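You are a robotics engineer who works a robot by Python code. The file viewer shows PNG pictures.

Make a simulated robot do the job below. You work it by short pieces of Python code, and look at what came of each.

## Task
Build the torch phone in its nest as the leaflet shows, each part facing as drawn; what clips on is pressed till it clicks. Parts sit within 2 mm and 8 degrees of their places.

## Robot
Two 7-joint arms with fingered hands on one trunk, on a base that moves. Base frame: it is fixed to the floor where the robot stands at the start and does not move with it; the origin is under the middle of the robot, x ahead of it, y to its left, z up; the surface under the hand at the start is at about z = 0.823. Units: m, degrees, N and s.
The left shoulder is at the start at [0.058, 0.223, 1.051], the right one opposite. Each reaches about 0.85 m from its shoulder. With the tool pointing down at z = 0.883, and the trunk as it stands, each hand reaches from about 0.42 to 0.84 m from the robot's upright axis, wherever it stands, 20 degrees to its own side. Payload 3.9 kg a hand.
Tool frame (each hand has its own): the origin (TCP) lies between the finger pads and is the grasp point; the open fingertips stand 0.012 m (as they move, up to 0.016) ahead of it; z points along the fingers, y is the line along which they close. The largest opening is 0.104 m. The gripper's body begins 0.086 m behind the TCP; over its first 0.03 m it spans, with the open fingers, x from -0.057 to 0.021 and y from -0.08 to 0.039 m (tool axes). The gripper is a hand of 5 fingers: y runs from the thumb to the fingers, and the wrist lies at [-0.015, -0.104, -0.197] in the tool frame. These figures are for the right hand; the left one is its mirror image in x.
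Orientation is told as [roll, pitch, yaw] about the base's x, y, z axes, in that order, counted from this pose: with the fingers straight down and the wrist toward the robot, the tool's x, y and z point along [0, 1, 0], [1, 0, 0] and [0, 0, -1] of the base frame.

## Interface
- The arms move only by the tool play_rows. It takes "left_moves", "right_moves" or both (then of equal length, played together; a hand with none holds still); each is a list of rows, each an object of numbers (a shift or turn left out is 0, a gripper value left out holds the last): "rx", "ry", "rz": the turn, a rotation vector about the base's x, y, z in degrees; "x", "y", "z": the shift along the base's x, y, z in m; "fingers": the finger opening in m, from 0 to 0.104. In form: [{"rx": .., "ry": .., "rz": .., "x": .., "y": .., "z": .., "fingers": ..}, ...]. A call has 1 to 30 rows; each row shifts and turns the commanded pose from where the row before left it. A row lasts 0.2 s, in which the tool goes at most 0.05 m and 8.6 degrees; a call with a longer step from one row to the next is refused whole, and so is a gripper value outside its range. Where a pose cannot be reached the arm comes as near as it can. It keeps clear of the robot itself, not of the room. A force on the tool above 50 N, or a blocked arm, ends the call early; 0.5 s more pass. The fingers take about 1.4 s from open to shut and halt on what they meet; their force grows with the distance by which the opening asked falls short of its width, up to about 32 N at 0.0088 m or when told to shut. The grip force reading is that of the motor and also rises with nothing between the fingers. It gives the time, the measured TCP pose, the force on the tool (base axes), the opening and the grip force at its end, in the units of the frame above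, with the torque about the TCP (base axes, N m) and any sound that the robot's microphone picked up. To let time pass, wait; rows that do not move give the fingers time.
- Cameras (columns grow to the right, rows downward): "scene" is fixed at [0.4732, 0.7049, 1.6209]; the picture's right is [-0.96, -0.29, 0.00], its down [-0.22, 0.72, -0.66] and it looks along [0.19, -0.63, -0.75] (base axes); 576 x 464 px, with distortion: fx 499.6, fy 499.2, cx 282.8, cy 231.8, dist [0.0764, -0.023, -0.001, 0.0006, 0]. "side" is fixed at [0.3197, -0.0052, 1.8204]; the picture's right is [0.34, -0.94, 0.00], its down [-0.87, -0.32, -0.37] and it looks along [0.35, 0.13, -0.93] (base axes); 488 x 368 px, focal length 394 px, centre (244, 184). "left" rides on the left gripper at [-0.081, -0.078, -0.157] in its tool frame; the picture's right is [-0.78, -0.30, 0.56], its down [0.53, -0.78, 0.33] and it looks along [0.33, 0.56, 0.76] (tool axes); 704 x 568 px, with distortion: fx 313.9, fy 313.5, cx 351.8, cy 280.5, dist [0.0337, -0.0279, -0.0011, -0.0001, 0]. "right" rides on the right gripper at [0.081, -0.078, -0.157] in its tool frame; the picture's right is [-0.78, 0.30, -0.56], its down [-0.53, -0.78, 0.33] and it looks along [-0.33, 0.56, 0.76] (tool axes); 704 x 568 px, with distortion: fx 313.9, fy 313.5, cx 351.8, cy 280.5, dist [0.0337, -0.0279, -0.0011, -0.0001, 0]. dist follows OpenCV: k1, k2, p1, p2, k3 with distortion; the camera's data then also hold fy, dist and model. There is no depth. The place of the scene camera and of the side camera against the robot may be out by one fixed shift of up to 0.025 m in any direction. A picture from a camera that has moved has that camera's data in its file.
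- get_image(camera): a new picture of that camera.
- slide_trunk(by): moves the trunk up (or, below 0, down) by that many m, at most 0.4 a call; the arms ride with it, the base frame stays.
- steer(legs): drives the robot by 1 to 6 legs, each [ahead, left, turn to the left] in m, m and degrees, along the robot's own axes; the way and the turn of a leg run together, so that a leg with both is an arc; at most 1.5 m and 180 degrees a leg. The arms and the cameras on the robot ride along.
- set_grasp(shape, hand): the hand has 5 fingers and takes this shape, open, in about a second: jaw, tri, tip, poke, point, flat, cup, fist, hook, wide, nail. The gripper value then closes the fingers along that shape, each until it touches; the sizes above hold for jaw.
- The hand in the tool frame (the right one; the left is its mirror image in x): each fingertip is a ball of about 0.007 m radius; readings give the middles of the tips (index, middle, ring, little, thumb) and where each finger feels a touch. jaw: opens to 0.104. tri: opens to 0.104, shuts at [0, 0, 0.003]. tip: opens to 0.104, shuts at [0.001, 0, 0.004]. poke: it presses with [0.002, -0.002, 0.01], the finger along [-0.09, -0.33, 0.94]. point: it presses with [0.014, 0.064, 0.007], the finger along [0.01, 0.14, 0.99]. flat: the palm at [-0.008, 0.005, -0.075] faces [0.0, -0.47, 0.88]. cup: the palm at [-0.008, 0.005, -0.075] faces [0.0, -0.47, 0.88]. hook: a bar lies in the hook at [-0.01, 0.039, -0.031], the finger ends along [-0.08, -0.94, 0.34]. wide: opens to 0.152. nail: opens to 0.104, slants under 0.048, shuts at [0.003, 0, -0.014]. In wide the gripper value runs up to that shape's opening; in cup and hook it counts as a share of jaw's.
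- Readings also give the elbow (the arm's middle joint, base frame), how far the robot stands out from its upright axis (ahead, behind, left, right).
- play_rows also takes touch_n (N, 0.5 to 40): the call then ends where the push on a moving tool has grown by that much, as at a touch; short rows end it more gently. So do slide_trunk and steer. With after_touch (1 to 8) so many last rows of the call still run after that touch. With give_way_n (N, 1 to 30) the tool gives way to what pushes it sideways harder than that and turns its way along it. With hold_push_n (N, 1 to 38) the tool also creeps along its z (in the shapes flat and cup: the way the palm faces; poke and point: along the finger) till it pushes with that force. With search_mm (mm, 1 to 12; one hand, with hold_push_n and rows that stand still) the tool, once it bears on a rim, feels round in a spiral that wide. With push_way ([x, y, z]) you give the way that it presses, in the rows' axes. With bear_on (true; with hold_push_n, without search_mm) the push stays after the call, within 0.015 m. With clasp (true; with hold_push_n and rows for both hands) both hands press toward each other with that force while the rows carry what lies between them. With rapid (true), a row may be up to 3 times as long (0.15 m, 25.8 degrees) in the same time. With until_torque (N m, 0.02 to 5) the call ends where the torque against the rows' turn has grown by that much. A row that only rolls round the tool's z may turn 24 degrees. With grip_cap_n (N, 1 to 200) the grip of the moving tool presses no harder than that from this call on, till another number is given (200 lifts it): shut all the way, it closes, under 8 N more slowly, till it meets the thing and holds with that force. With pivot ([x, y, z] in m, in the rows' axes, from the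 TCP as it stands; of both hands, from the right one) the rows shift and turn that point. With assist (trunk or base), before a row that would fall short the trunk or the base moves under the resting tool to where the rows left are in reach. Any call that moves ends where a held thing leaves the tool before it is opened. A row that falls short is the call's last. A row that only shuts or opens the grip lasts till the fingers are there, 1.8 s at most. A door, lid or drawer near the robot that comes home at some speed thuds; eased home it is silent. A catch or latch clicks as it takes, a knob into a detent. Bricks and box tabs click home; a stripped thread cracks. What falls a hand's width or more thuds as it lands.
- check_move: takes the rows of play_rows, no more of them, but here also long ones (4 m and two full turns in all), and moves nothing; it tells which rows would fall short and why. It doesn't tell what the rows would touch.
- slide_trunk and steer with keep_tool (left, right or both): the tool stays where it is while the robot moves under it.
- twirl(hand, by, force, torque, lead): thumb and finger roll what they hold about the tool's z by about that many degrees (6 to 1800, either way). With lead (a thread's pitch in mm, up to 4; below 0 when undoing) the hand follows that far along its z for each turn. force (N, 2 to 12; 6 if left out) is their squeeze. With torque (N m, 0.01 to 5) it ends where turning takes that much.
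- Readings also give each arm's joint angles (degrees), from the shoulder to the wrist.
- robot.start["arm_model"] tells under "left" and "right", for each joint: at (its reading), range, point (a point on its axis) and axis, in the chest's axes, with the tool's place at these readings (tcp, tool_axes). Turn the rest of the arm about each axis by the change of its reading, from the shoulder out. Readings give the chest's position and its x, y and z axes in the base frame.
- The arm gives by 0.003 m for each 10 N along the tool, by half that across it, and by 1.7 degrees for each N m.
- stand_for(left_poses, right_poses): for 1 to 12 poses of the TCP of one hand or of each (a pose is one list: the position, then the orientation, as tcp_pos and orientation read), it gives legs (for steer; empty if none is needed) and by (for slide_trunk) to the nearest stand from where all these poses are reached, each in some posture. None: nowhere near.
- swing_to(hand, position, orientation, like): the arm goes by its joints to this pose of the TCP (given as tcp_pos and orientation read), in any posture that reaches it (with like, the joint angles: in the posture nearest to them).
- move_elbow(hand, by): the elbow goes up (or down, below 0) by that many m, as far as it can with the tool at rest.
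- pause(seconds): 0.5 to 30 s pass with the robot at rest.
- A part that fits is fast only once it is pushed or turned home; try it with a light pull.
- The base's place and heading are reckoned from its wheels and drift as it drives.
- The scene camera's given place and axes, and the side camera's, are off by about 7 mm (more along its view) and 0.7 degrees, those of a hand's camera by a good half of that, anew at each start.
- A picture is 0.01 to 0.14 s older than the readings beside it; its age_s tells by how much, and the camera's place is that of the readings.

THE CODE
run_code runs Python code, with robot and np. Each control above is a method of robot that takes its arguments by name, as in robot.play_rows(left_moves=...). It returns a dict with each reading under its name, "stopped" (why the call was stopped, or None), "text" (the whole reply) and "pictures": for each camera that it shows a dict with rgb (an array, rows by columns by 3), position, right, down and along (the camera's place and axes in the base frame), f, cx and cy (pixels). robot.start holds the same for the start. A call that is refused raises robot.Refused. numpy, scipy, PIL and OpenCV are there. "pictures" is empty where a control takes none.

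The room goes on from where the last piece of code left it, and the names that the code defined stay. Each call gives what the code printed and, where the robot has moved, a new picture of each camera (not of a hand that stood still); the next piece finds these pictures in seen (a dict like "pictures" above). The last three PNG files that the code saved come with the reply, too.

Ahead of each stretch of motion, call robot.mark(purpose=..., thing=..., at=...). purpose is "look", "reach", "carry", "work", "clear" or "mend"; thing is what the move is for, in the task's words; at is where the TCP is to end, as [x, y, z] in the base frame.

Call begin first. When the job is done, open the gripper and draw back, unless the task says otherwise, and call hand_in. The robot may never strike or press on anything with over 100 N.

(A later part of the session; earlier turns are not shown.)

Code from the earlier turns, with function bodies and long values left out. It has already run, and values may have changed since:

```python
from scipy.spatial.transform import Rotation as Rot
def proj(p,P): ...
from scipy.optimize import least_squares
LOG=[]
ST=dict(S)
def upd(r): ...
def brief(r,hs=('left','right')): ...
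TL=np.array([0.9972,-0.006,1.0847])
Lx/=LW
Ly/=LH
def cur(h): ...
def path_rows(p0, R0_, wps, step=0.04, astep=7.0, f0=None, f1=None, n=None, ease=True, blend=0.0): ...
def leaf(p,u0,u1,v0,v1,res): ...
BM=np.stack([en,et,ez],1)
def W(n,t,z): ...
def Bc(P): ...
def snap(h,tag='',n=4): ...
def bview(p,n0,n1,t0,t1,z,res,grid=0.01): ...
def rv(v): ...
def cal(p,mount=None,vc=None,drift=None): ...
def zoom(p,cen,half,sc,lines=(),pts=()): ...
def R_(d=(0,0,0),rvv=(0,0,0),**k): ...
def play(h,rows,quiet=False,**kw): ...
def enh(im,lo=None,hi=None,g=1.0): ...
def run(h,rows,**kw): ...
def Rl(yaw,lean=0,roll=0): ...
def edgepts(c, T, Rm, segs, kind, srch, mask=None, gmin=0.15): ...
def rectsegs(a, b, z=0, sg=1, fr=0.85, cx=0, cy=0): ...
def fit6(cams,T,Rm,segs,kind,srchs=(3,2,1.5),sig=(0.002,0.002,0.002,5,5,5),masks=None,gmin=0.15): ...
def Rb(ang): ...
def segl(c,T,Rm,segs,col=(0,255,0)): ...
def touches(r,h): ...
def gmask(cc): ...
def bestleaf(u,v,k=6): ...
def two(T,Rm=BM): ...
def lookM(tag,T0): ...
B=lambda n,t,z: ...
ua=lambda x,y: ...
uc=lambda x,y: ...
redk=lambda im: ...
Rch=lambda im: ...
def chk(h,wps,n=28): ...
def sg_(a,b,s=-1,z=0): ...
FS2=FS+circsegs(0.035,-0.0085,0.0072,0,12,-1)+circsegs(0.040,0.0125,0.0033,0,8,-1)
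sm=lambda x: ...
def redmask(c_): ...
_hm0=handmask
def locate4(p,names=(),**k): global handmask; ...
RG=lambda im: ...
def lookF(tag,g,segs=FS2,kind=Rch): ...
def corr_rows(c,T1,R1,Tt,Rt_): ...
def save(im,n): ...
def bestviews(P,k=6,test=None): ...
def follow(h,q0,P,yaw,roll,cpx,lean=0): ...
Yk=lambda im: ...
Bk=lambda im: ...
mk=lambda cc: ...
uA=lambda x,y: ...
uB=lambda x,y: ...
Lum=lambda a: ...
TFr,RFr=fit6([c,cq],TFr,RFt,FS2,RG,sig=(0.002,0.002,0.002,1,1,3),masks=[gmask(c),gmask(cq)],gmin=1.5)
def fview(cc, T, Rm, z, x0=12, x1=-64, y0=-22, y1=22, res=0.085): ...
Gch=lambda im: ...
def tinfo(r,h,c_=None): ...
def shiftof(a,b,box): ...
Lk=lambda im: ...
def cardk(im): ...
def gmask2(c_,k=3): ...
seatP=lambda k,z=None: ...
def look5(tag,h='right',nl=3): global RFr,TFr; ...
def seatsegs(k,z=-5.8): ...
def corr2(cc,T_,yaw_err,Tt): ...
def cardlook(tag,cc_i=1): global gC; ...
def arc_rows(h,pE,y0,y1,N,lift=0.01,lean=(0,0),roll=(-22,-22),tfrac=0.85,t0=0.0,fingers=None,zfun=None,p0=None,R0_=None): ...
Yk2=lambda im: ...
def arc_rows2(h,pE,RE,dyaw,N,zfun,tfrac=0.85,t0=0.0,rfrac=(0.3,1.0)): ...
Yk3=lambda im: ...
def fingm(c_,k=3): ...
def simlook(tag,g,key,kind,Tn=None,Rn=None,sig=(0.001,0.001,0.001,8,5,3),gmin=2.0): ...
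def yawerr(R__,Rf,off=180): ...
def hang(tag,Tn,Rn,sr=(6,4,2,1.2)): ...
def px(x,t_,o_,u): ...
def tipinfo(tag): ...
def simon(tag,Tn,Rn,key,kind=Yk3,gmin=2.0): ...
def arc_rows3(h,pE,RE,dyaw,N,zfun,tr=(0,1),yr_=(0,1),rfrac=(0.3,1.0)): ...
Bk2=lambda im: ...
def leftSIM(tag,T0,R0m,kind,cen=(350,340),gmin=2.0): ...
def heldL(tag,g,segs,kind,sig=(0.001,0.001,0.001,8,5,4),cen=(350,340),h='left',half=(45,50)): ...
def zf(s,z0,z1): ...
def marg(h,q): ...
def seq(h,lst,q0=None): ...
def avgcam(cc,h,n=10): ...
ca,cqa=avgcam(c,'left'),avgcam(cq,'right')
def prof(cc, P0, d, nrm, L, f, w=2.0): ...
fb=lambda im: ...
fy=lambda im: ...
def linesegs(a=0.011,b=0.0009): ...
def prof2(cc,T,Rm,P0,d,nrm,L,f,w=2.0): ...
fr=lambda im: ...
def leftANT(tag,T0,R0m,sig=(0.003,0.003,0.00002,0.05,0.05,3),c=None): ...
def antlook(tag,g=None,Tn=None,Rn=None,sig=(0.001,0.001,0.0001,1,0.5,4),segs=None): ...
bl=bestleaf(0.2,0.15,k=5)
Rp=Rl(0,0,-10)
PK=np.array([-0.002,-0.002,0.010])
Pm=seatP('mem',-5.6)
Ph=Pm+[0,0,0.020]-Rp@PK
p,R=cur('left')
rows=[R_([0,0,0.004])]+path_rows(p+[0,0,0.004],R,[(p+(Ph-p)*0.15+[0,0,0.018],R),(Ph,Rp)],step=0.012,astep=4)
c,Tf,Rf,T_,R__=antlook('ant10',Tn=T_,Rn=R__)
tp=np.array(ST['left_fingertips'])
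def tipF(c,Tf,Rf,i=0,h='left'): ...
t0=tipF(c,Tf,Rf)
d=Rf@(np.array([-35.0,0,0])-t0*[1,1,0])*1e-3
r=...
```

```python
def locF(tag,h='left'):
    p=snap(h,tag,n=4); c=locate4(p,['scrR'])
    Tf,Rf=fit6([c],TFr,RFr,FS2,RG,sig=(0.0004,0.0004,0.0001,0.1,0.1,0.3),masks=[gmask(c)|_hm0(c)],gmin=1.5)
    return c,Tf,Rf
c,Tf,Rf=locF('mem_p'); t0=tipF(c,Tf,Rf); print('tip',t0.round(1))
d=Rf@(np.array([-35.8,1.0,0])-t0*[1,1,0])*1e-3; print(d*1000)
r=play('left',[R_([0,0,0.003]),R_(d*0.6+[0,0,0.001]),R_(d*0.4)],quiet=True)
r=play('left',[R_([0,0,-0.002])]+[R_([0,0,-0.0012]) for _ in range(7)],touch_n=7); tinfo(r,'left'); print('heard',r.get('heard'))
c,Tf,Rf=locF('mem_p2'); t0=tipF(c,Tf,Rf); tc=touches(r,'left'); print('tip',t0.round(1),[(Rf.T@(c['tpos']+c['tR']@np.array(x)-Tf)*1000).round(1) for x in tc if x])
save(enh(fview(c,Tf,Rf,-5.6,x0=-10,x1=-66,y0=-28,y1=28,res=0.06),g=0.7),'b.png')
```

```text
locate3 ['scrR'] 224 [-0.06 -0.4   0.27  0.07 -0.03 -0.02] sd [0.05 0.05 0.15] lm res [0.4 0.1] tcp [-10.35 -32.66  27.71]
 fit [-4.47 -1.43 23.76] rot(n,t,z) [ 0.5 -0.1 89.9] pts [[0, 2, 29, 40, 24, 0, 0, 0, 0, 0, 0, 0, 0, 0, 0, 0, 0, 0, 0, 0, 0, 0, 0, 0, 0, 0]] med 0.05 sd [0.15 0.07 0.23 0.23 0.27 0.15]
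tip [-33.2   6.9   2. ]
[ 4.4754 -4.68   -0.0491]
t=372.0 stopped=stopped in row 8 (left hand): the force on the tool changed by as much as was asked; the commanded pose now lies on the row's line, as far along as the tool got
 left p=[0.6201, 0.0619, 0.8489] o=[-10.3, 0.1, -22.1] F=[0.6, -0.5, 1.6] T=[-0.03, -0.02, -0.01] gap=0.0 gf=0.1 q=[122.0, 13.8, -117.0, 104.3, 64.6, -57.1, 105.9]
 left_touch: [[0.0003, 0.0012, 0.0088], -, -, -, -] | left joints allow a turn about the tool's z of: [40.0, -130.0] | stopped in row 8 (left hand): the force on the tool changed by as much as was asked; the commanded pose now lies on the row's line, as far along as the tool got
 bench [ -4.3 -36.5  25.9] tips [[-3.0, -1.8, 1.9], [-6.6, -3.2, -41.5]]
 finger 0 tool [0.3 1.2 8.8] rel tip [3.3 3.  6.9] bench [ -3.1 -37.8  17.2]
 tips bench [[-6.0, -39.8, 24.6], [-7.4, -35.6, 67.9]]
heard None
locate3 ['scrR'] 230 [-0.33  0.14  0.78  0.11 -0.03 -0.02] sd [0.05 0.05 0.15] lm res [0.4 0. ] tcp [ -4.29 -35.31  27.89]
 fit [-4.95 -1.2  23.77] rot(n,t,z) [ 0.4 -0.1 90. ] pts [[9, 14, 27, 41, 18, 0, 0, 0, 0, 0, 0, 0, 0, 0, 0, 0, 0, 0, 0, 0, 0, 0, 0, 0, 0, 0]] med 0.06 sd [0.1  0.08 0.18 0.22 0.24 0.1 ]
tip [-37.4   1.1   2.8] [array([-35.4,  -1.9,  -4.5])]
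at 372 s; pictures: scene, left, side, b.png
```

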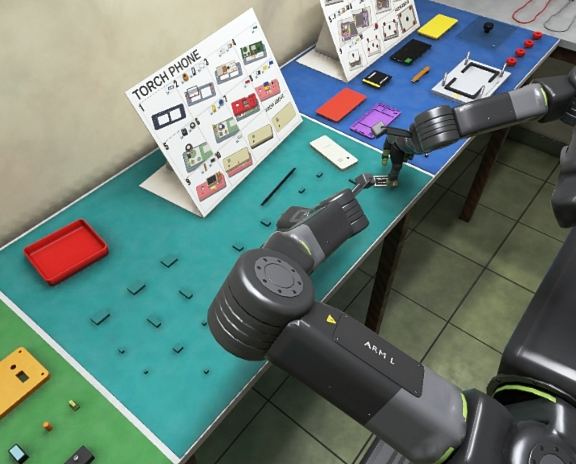

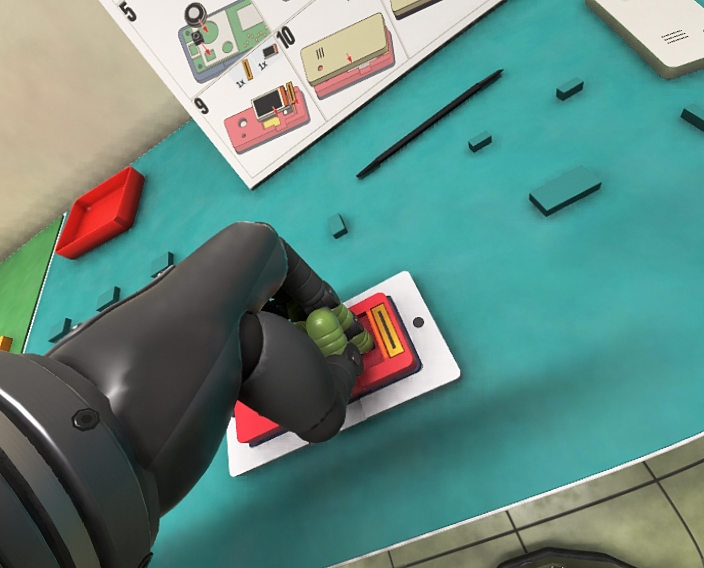

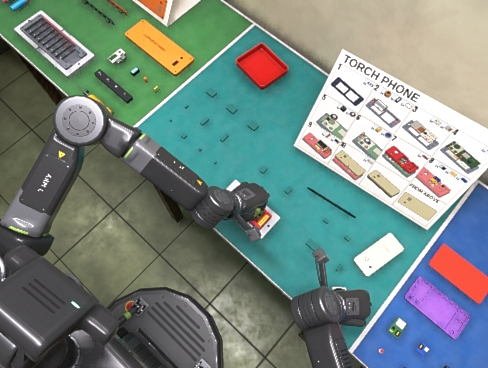

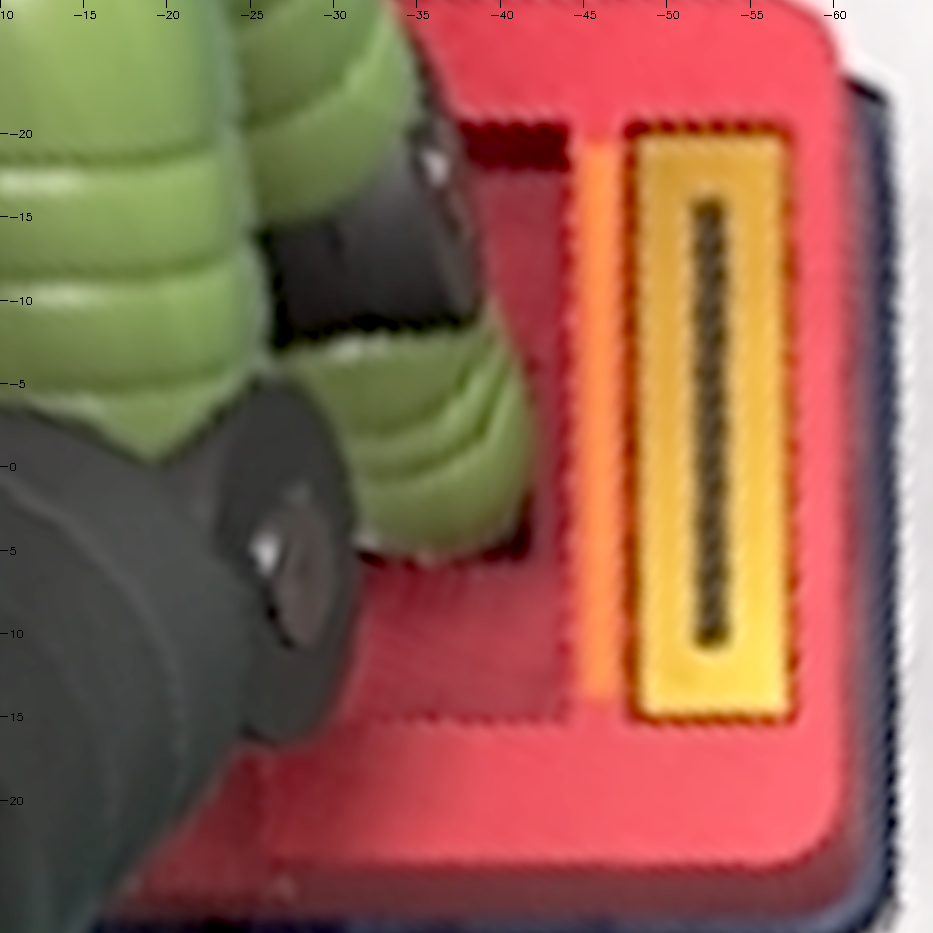

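```python
d=Rf@(np.array([-7.5,-6.5,0])-t0*[1,1,0])*1e-3
robot.mark(purpose='work',thing='blue SIM card: press it home',at=[float(x) for x in cur('left')[0]+d])
r=play('left',[R_([0,0,0.004]),R_(d*0.25+[0,0,0.002]),R_(d*0.45),R_(d*0.3+[0,0,-0.001])],quiet=True)
r=play('left',[R_([0,0,-0.003])]+[R_([0,0,-0.0012]) for _ in range(7)],touch_n=7); tinfo(r,'left'); print('heard',r.get('heard'))
c,Tf,Rf=locF('bsim_p2'); t0=tipF(c,Tf,Rf); tc=touches(r,'left'); print('tip',t0.round(1),[(Rf.T@(c['tpos']+c['tR']@np.array(x)-Tf)*1000).round(1) for x in tc if x])
save(enh(fview(c,Tf,Rf,-5.6,x0=12,x1=-66,y0=-28,y1=28,res=0.07),g=0.7),'b.png')
```

```text
t=375.2 stopped=stopped in row 7 (left hand): the force on the tool changed by as much as was asked; the commanded pose now lies on the row's line, as far along as the tool got
 left p=[0.638, 0.0856, 0.8503] o=[-10.1, 0.1, -22.3] F=[-0.3, 0.1, 1.6] T=[-0.01, 0.01, 0.0] gap=0.0 gf=0.1 q=[121.9, 18.8, -117.4, 105.9, 63.9, -56.1, 102.8]
 left_touch: [[0.0024, 0.0016, 0.0105], -, -, -, -] | left joints allow a turn about the tool's z of: [40.0, -130.0] | stopped in row 7 (left hand): the force on the tool changed by as much as was asked; the commanded pose now lies on the row's line, as far along as the tool got
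 bench [ 3.2 -7.8 27.3] tips [[-1.5, -0.4, 3.4], [-6.6, -3.2, -41.5]]
 finger 0 tool [ 2.4  1.6 10.5] rel tip [3.9 2.  7.1] bench [ 4.8 -7.2 16.5]
 tips bench [[2.8, -9.8, 24.2], [0.1, -7.0, 69.3]]
heard None
locate3 ['scrR'] 233 [-0.03  0.66  0.58  0.09  0.    0.11] sd [0.04 0.06 0.11] lm res [0.2 0.1] tcp [ 3.84 -5.87 28.98]
 fit [-4.91 -1.03 23.8 ] rot(n,t,z) [ 0.4 -0.  89.8] pts [[0, 14, 32, 45, 27, 0, 0, 0, 0, 0, 0, 0, 0, 0, 0, 0, 0, 0, 0, 0, 0, 0, 0, 0, 0, 0]] med 0.06 sd [0.1  0.05 0.18 0.2  0.17 0.13]
tip [-6.9 -8.4  2.2] [array([ -4.3, -10.4,  -5.5])]
at 375 s; pictures: scene, left, side, b.png
```

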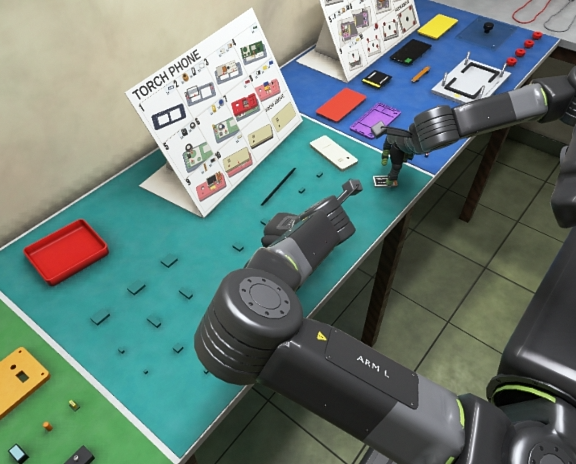

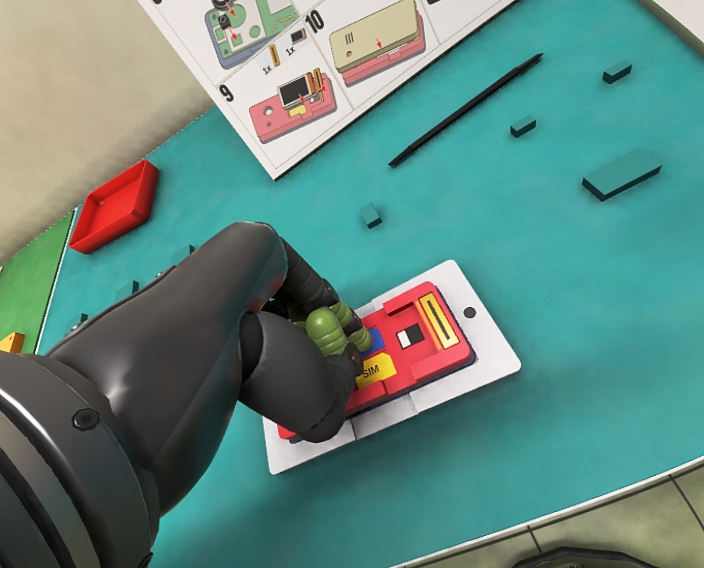

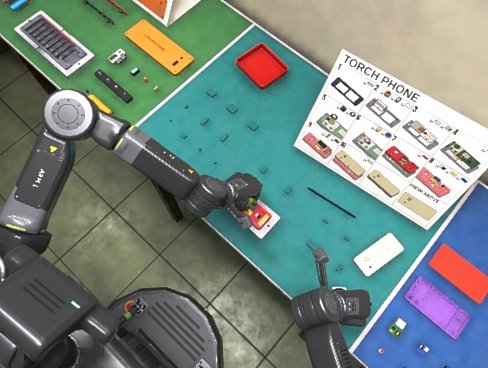

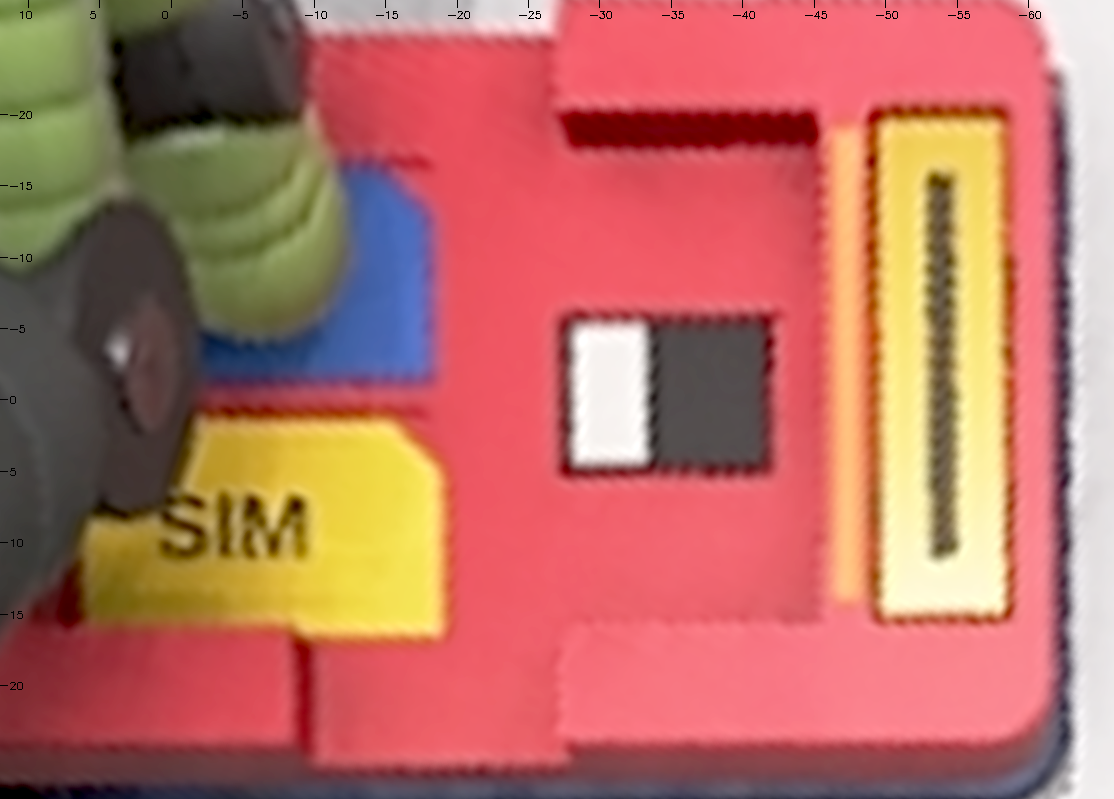

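```python
q=snap('right','bat1',n=6); cq=cal(q); print(Bc(cq['tpos'])*1000, ST['right_fingertips'])
ids=[p['id'] for p in LOG if p['tag'] in('ant1','ant2','ant3')]; cl=cal(LOG[ids[1]])
save(np.hstack([enh(bview(x,-0.062,0.015,-0.365,-0.285,0.0055,0.0001),g=0.9) for x in (cq,cl)]),'a.png')
save(enh(zoom(cq,(335,355),(60,55),8),g=0.9),'b.png')
```

```text
[ -24.1246 -324.4517   35.5779] [[-0.0001, 0.0328, 0.0036], [-0.0088, -0.0037, -0.0471], [-0.0255, -0.0059, -0.0555], [-0.0365, -0.0075, -0.0623], [-0.0001, -0.0337, 0.0032]]
at 375 s; pictures: a.png, b.png
```

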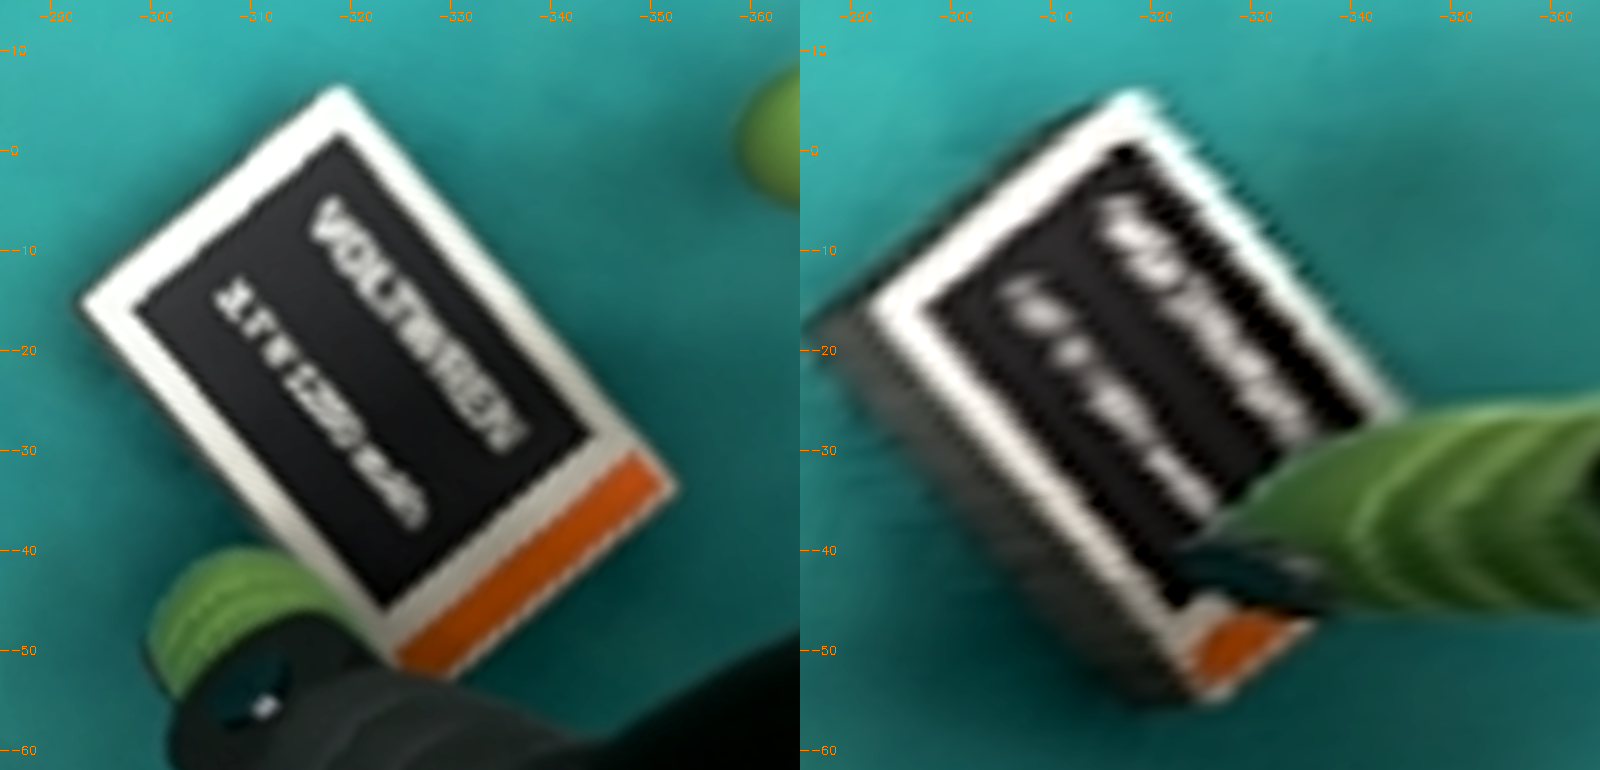

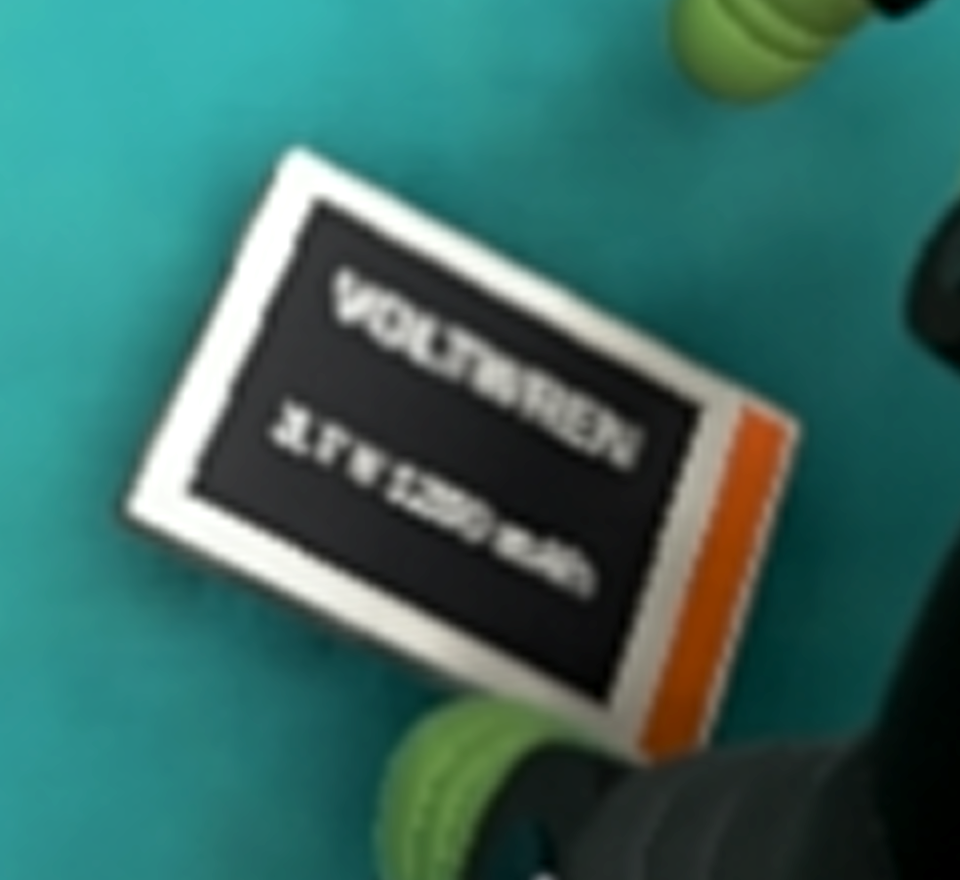

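```python
Tb0=W(-0.02445,-0.3228,0.0054); Rb0=Rb(40.0)
BOUT=rectsegs(26.3e-3,17.05e-3,0,1,0.9); BLAB=rectsegs(19.6e-3,13.65e-3,0,-1,0.9,cx=2.85e-3)
def darkm(cc,k=7):
    return _hm0(cc)|gmask(cc)
TB,RB=fit6([cq],Tb0,Rb0,BOUT+BLAB,Rch,srchs=(3,2,1.2),sig=(0.002,0.002,0.00001,0.05,0.05,3),masks=[gmask(cq)],gmin=1.0)
f0=lambda im: im[:,0]
print('outer x',[round(s*26.3+prof2(cq,TB,RB,(s*26.3,2,0),(0,1,0),(1,0,0),16,f0,w=1.0 if s<0 else 2),2) for s in (1,-1)],'outer y',[round(s*17.05+prof2(cq,TB,RB,(10,s*17.05,0),(1,0,0),(0,1,0),20,f0),2) for s in (1,-1)])
print('label x',[round(x+prof2(cq,TB,RB,(x,0,0),(0,1,0),(1,0,0),20,f0,w=1.8),2) for x in (22.45,-16.75)],'label y',[round(s*13.65+prof2(cq,TB,RB,(6,s*13.65,0),(1,0,0),(0,1,0),24,f0,w=1.8),2) for s in (1,-1)])
tp=np.array(ST['right_fingertips']); print([(RB.T@(cq['tpos']+cq['tR']@t-TB)*1000).round(1) for t in tp[[0,4]]], yawerr(cq['tR']@np.array([[0,1,0],[1,0,0],[0,0,-1.]]),RB,-90))
save(enh(zoom(cq,(335,355),(60,55),8,segl(cq,TB,RB,BOUT+BLAB)),g=0.9),'a.png')
```

```text
fit [ -24.32 -323.01    5.4 ] rot(n,t,z) [-0.3  1.2 39.6] pts [[30, 30, 20, 43, 24, 35, 23, 32]] med 0.13 sd [0.06 0.06 0.02 0.39 0.46 0.22]
outer x [26.32, -26.4] outer y [17.05, -17.0]
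label x [22.57, -16.88] label y [13.74, -13.93]
[array([ -0.2, -34.1,  26.3]), array([-1.8, 32.4, 27.2])] 1.33211741503996
at 375 s; pictures: a.png
```

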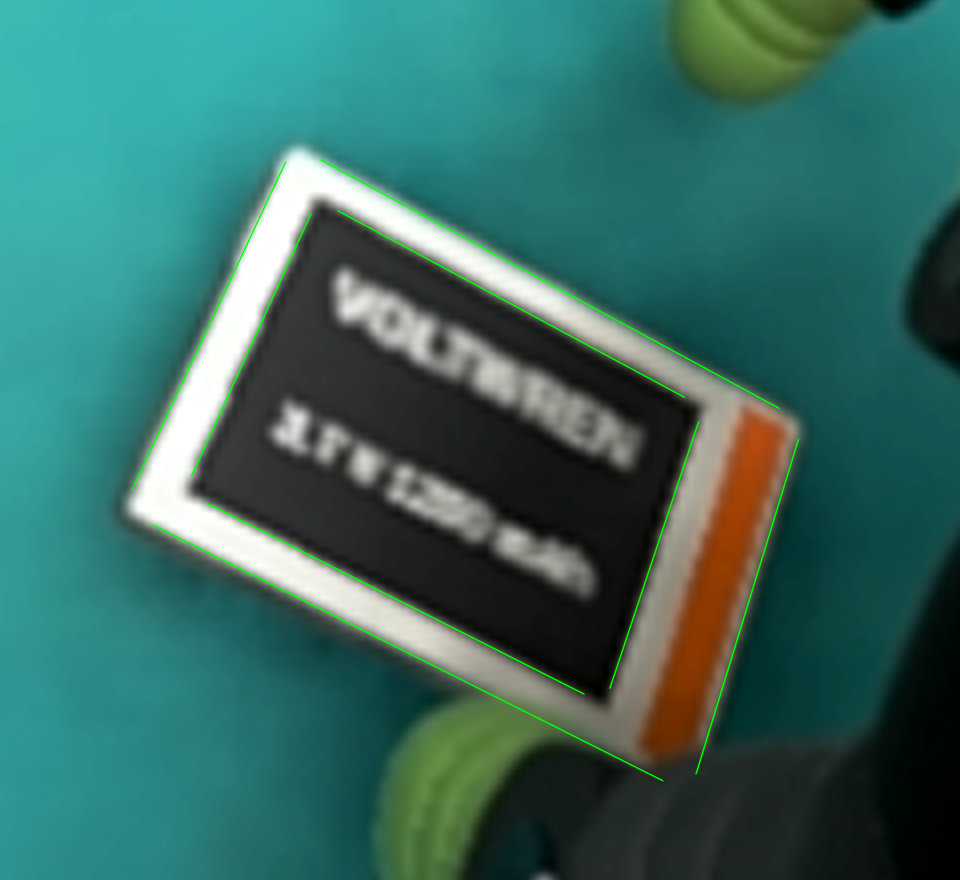

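```python
def fitG(cams,T,Rm,segs,kind,srchs=(3,2,1.2),sig=(2,2,0.01,0.01,0.01,3),masks=None,gmin=1.0,quiet=False):
    # Gaussian prior (mm, deg) about bench axes; robust only on the edge points
    T0,R0m=T.copy(),Rm.copy(); x=np.zeros(6); sg=np.r_[np.array(sig[:3])*1e-3,np.radians(sig[3:])]
    masks=masks or [gmask(c) for c in cams]
    sgl=segs if isinstance(segs[0],list) else [segs]*len(cams)
    for srch in srchs:
        T=T0+BM@x[:3]; Rm=rv(BM@x[3:])@R0m; E=[edgepts(c,T,Rm,s_,kind,srch,m,gmin) for c,m,s_ in zip(cams,masks,sgl)]
        D=[(c,np.array([e[0] for e in Ec]),np.array([e[1] for e in Ec]),np.array([e[2] for e in Ec])) for c,Ec in zip(cams,E) if Ec]
        def res(z):
            x=z*sg; T=T0+BM@x[:3]; Rm=rv(BM@x[3:])@R0m
            return np.concatenate([((proj(c,T+Pb@Rm.T)-u)*nv).sum(1)/0.3 for c,Pb,u,nv in D])
        def f(z):
            e=res(z); return np.r_[np.sign(e)*np.sqrt(np.log1p(e*e))*0.5,z]
        o=least_squares(f,x/sg); x=o.x*sg
    T=T0+BM@x[:3]; Rm=rv(BM@x[3:])@R0m; sd_=np.sqrt(np.diag(np.linalg.pinv(o.jac.T@o.jac)))*sg
    if not quiet: print(' fit',(Bc(T)*1000).round(2),'tilt(n,t) %.1f %.1f'%tuple(np.degrees([-(BM.T@Rm)[1,2],(BM.T@Rm)[0,2]])),'yaw %.2f'%np.degrees(np.arctan2(*(BM.T@Rm)[[1,0],0])),'pts',[[sum(1 for e in Ec if e[3]==i) for i in range(len(s_))] for Ec,s_ in zip(E,sgl)],'med %.2f'%(np.median(np.abs(res(o.x)))*0.3),'sd',(sd_*np.r_[[1000]*3,[57.3]*3]).round(2))
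    return T,Rm
BOUT=rectsegs(26.35e-3,17.02e-3,0,1,0.9); BLAB=rectsegs(19.72e-3,13.83e-3,0,-1,0.9,cx=2.85e-3); BS=BOUT+BLAB
TB,RB=fitG([cq],Tb0,Rb0,BS,Rch)
yb=np.degrees(np.arctan2(*(BM.T@RB)[[1,0],0])); RgBat=Rl(yb-90,0,8); tipmid=np.array([0,-0.4,3.5])*1e-3
PB=TB+RB@np.array([0.4e-3,0,0])+[0,0,0.0016]-RgBat@tipmid; print(Bc(PB)*1000)
p,R=cur('right'); off=p-cq['tpos']; print(off*1000)
N=9
rowsR=path_rows(cq['tpos'],R,[(PB+[0,0,0.016],RgBat),(PB+[0,0,0.004],RgBat)],n=N,f1=0.045)
pl_,Rl_=cur('left'); PLo=W(0.0,0.135,0.055); RLo=Rl(-20,0,-22)
rowsL=[R_([0,0,0.006]),R_(B(0,1,9))]+path_rows(pl_+B(0,1,15),Rl_,[(PLo,RLo)],n=N-2)
print(robot.check_move(left_moves=rowsL,right_moves=rowsR)['text'][:300])
robot.mark(purpose='reach',thing='battery (right hand); left hand draws clear',at=[float(x) for x in PB])
r=upd(robot.play_rows(left_moves=rowsL,right_moves=rowsR)); brief(r)
def batR(tag,T,Rm,sig=(2,2,0.01,0.01,0.01,3)):
    cq=cal(snap('right',tag,n=4)); T,Rm=fitG([cq],T,Rm,BS,Rch,sig=sig,masks=[gmask(cq)|_hm0(cq)],srchs=(4,2,1.2))
    tp=np.array(ST['right_fingertips']); print('tips',[(Rm.T@(cq['tpos']+cq['tR']@t-T)*1000).round(1) for t in tp[[0,4]]],'tcp pic',(Bc(cq['tpos'])*1000).round(1))
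    save(enh(zoom(cq,(345,350),(70,65),7,segl(cq,T,Rm,BS)),g=0.9),'a.png'); return cq,T,Rm
cq,TB,RB=batR('bat2',TB,RB)
```

```text
fit [ -24.31 -323.05    5.4 ] tilt(n,t) -0.0 0.0 yaw 39.98 pts [[30, 30, 20, 43, 24, 34, 23, 32]] med 0.08 sd [0.05 0.05 0.01 0.01 0.01 0.16]
[ -24.1237 -323.411    10.4664]
[ 0.3505  0.8222 -0.8779]
every row is in reach
left fingertips at the last pose, as now bent (base frame): [[0.687, 0.219, 0.877], [0.704, 0.242, 0.919], [0.714, 0.258, 0.921], [0.722, 0.269, 0.922], [0.694, 0.23, 0.919]]
right fingertips at the last pose, as now bent (base frame): [[0.502, -0.227, 0.833], [0.475, -0.197, 0
t=378.2 stopped=None
 left p=[0.6881, 0.2213, 0.8794] o=[-22.0, 0.1, -42.7] F=[0.6, 0.7, 0.3] T=[0.01, -0.02, 0.03] gap=0.0 gf=0.1 q=[121.5, 51.8, -117.9, 107.2, 95.7, -34.4, 40.1]
 right p=[0.4917, -0.1961, 0.8383] o=[8.1, -0.2, -72.4] F=[0.1, 0.3, 0.3] T=[-0.01, -0.03, -0.02] gap=0.044 gf=0.1 q=[107.0, 64.3, -103.2, 120.5, -128.2, 88.0, -67.8]
 left joints allow a turn about the tool's z of: [170.0, -180.0] | right joints allow a turn about the tool's z of: [270.0, -70.0]
 fit [ -24.69 -323.01    5.4 ] tilt(n,t) -0.0 0.0 yaw 40.30 pts [[32, 34, 0, 46, 25, 38, 25, 35]] med 0.09 sd [0.04 0.04 0.01 0.01 0.01 0.16]
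tips [array([  0.1, -29.9,   5.4]), array([-0.4, 28.9,  6.8])] tcp pic [ -24.5 -324.5   14.5]
at 378 s; pictures: scene, right, left, side, a.png
```

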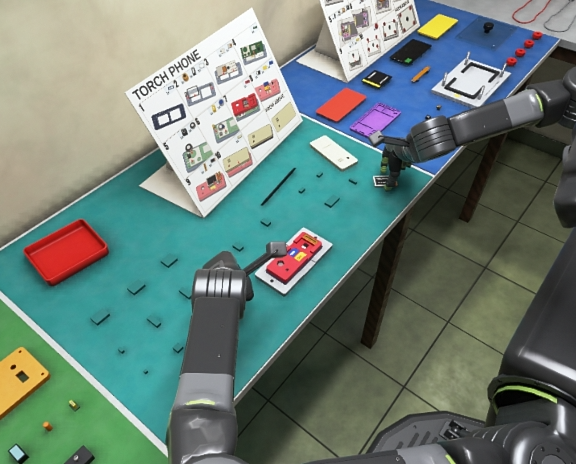

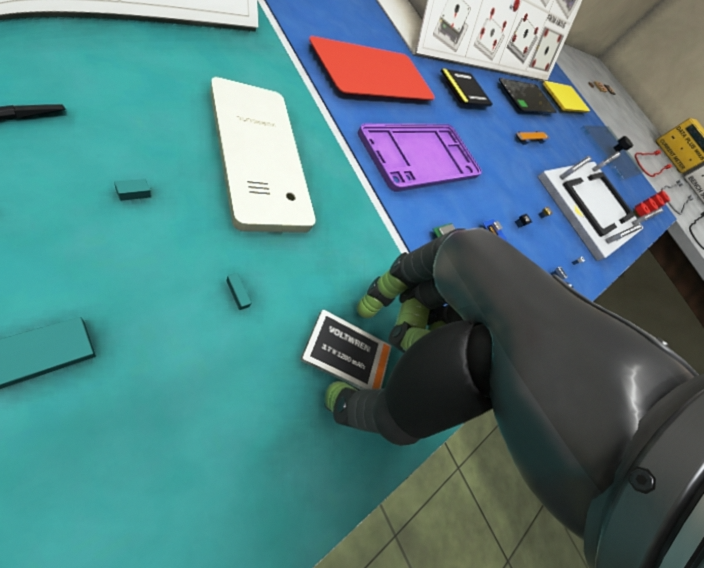

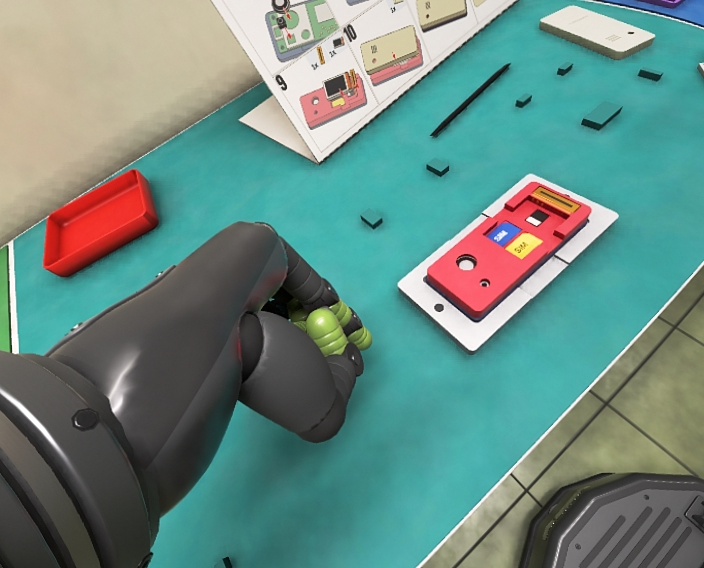

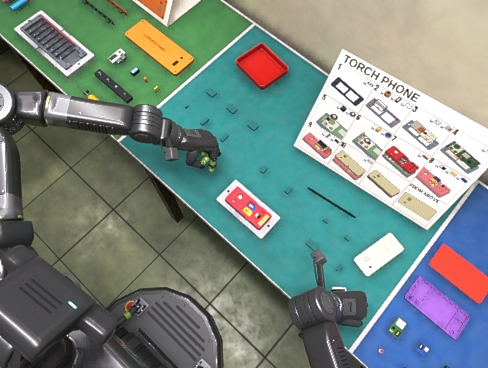

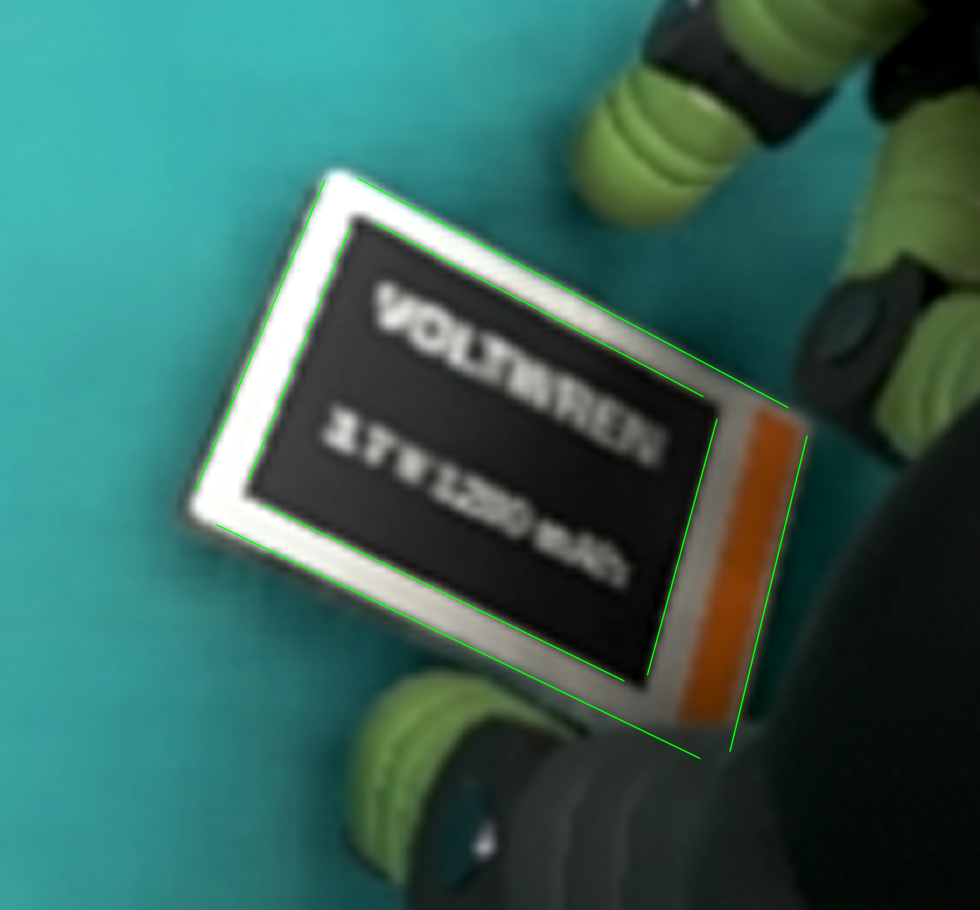

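```python
robot.mark(purpose='reach',thing='battery',at=[float(x) for x in PB])
def leanv(h,deg):
    # positive lowers the index side
    Rc_=cur(h)[1]; hx=np.cross(Rc_[:,1],[0,0,1.]); hx/=np.linalg.norm(hx)
    sg=1 if (rv(np.radians(1.0)*hx)@Rc_[:,1])[2]<Rc_[2,1] else -1
    return sg*deg*hx
d=RB@np.array([0.4,0.4,0])*1e-3
r=play('right',[R_(d+[0,0,-0.002],leanv('right',-0.8),fingers=0.040)]+[R_([0,0,-0.0007]) for _ in range(7)],touch_n=2.5); tinfo(r,'right')
cq,TB,RB=batR('bat3',TB,RB)
```

```text
t=379.5 stopped=stopped in row 4 (right hand): the force on the tool changed by as much as was asked; the commanded pose now lies on the row's line, as far along as the tool got
 right p=[0.4918, -0.1956, 0.8362] o=[7.9, -0.6, -72.4] F=[1.1, -1.0, 2.0] T=[0.09, 0.02, -0.01] gap=0.0401 gf=0.1 q=[106.7, 64.1, -103.3, 120.8, -128.9, 88.2, -67.2]
 right_touch: [-, -, -, -, [-0.0053, -0.0298, 0.0113]] | right joints allow a turn about the tool's z of: [270.0, -70.0] | stopped in row 4 (right hand): the force on the tool changed by as much as was asked; the commanded pose now lies on the row's line, as far along as the tool got
 bench [ -24.2 -323.5   13.2] tips [[-0.1, 26.6, 4.1], [-0.4, -26.9, 2.8]]
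 finger 4 tool [ -5.3 -29.8  11.3] rel tip [-4.9 -2.9  8.5] bench [ -46.2 -303.2    1. ]
 tips bench [[-6.7, -343.6, 9.4], [-41.6, -303.0, 10.1]]
 fit [ -23.81 -322.96    5.4 ] tilt(n,t) -0.0 0.0 yaw 40.38 pts [[31, 30, 0, 46, 25, 38, 25, 35]] med 0.09 sd [0.05 0.04 0.01 0.01 0.01 0.16]
tips [array([ -0.2, -26.3,   4.1]), array([-0.4, 27.2,  4.7])] tcp pic [ -24.4 -323.1   13.2]
at 380 s; pictures: scene, right, side, a.png
```

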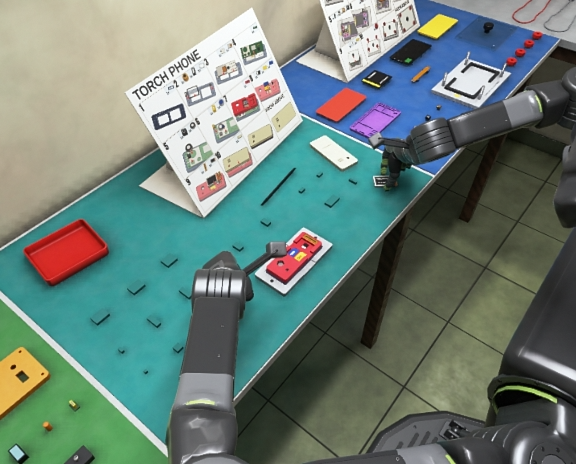

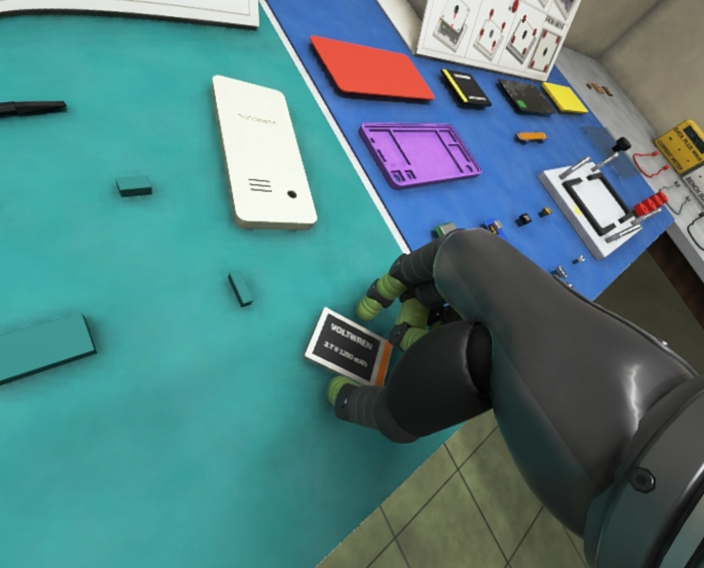

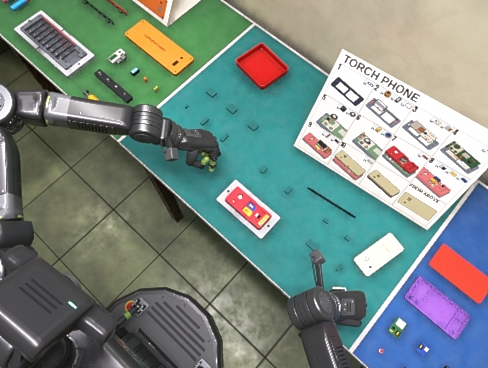

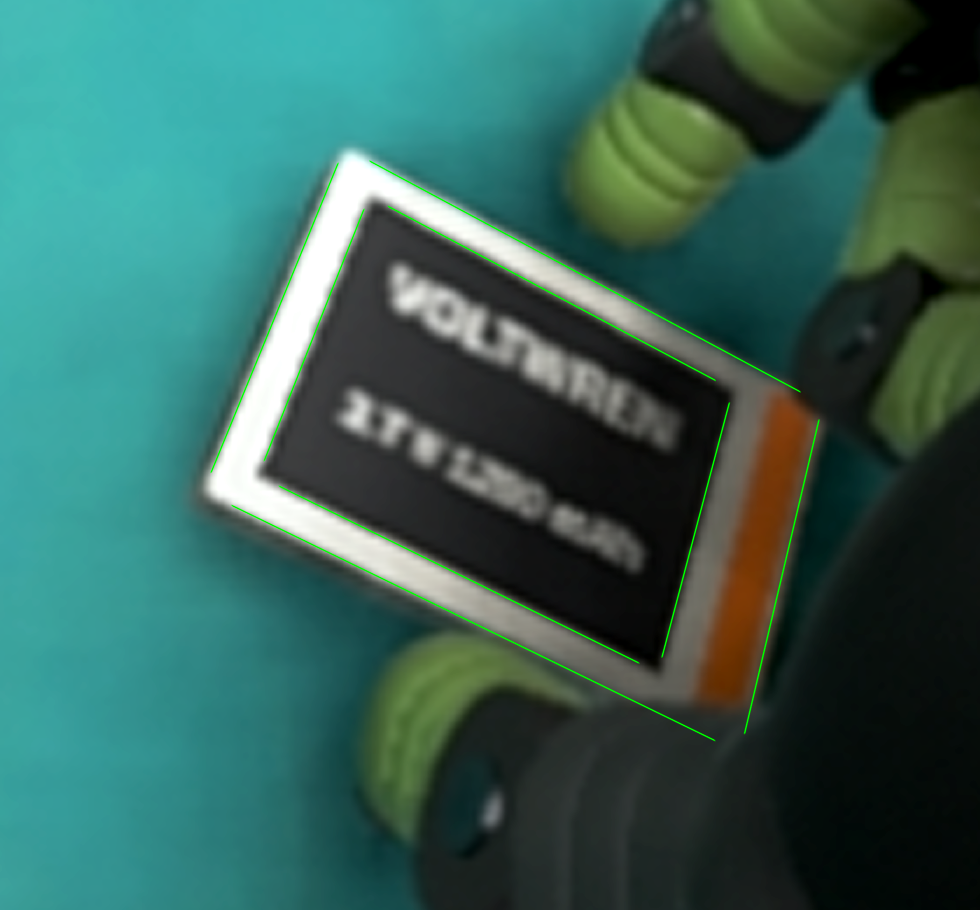

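```python
R=cur('right')[1]; Rn_=Rl(yb-90+0.2,0.3,2); rr=np.degrees(Rot.from_matrix(Rn_@R.T).as_rotvec()); print(rr)
dsh=(R-Rn_)@np.array([0,0,0.008]); dsh[2]=0
r=play('right',[R_(dsh*0.5+[0,0,-0.0003],rr*0.5),R_(dsh*0.5+[0,0,-0.0003],rr*0.5),R_(fingers=0.0),R_(),R_()],grip_cap_n=5,hold_push_n=4,push_way=[0,0,-1]); tinfo(r,'right')
cq,TB,RB=batR('bat4',TB,RB)
tc=touches(r,'right'); print([(RB.T@(cq['tpos']+cq['tR']@np.array(x)-TB)*1000).round(1) for x in tc if x])
```

```text
[-1.502   5.7133  0.0299]
t=381.3 stopped=None
 right p=[0.4917, -0.1948, 0.835] o=[2.2, -0.6, -72.4] F=[-0.5, 1.4, 4.8] T=[0.04, 0.0, -0.03] gap=0.0248 gf=5.0 q=[107.4, 60.2, -103.6, 117.5, -125.9, 92.6, -70.2]
 right_touch: [[0.001, 0.0138, 0.0066], -, -, -, [0.0007, -0.0217, 0.0084]] | right joints allow a turn about the tool's z of: [270.0, -70.0]
 bench [ -24.6 -322.8   12. ] tips [[0.8, 17.9, 3.7], [0.1, -23.2, 4.1]]
 finger 0 tool [ 1.  13.8  6.6] rel tip [ 0.2 -4.1  2.9] bench [ -14.8 -332.6    5.6]
 finger 4 tool [  0.7 -21.7   8.4] rel tip [0.6 1.5 4.3] bench [ -37.8 -305.6    3.4]
 tips bench [[-12.4, -335.9, 8.5], [-39.4, -304.9, 7.7]]
 fit [ -26.24 -321.27    5.4 ] tilt(n,t) -0.0 0.0 yaw 40.55 pts [[32, 15, 0, 29, 26, 14, 21, 24]] med 0.08 sd [0.05 0.05 0.01 0.01 0.01 0.18]
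tips [array([  1. , -20.7,   3.6]), array([ 0.6, 20.4,  2.7])] tcp pic [ -24.3 -323.3   12.5]
[array([  1.3, -16.7,   0.6]), array([ 1.4, 18.8, -1.5])]
at 381 s; pictures: scene, right, side, a.png
```

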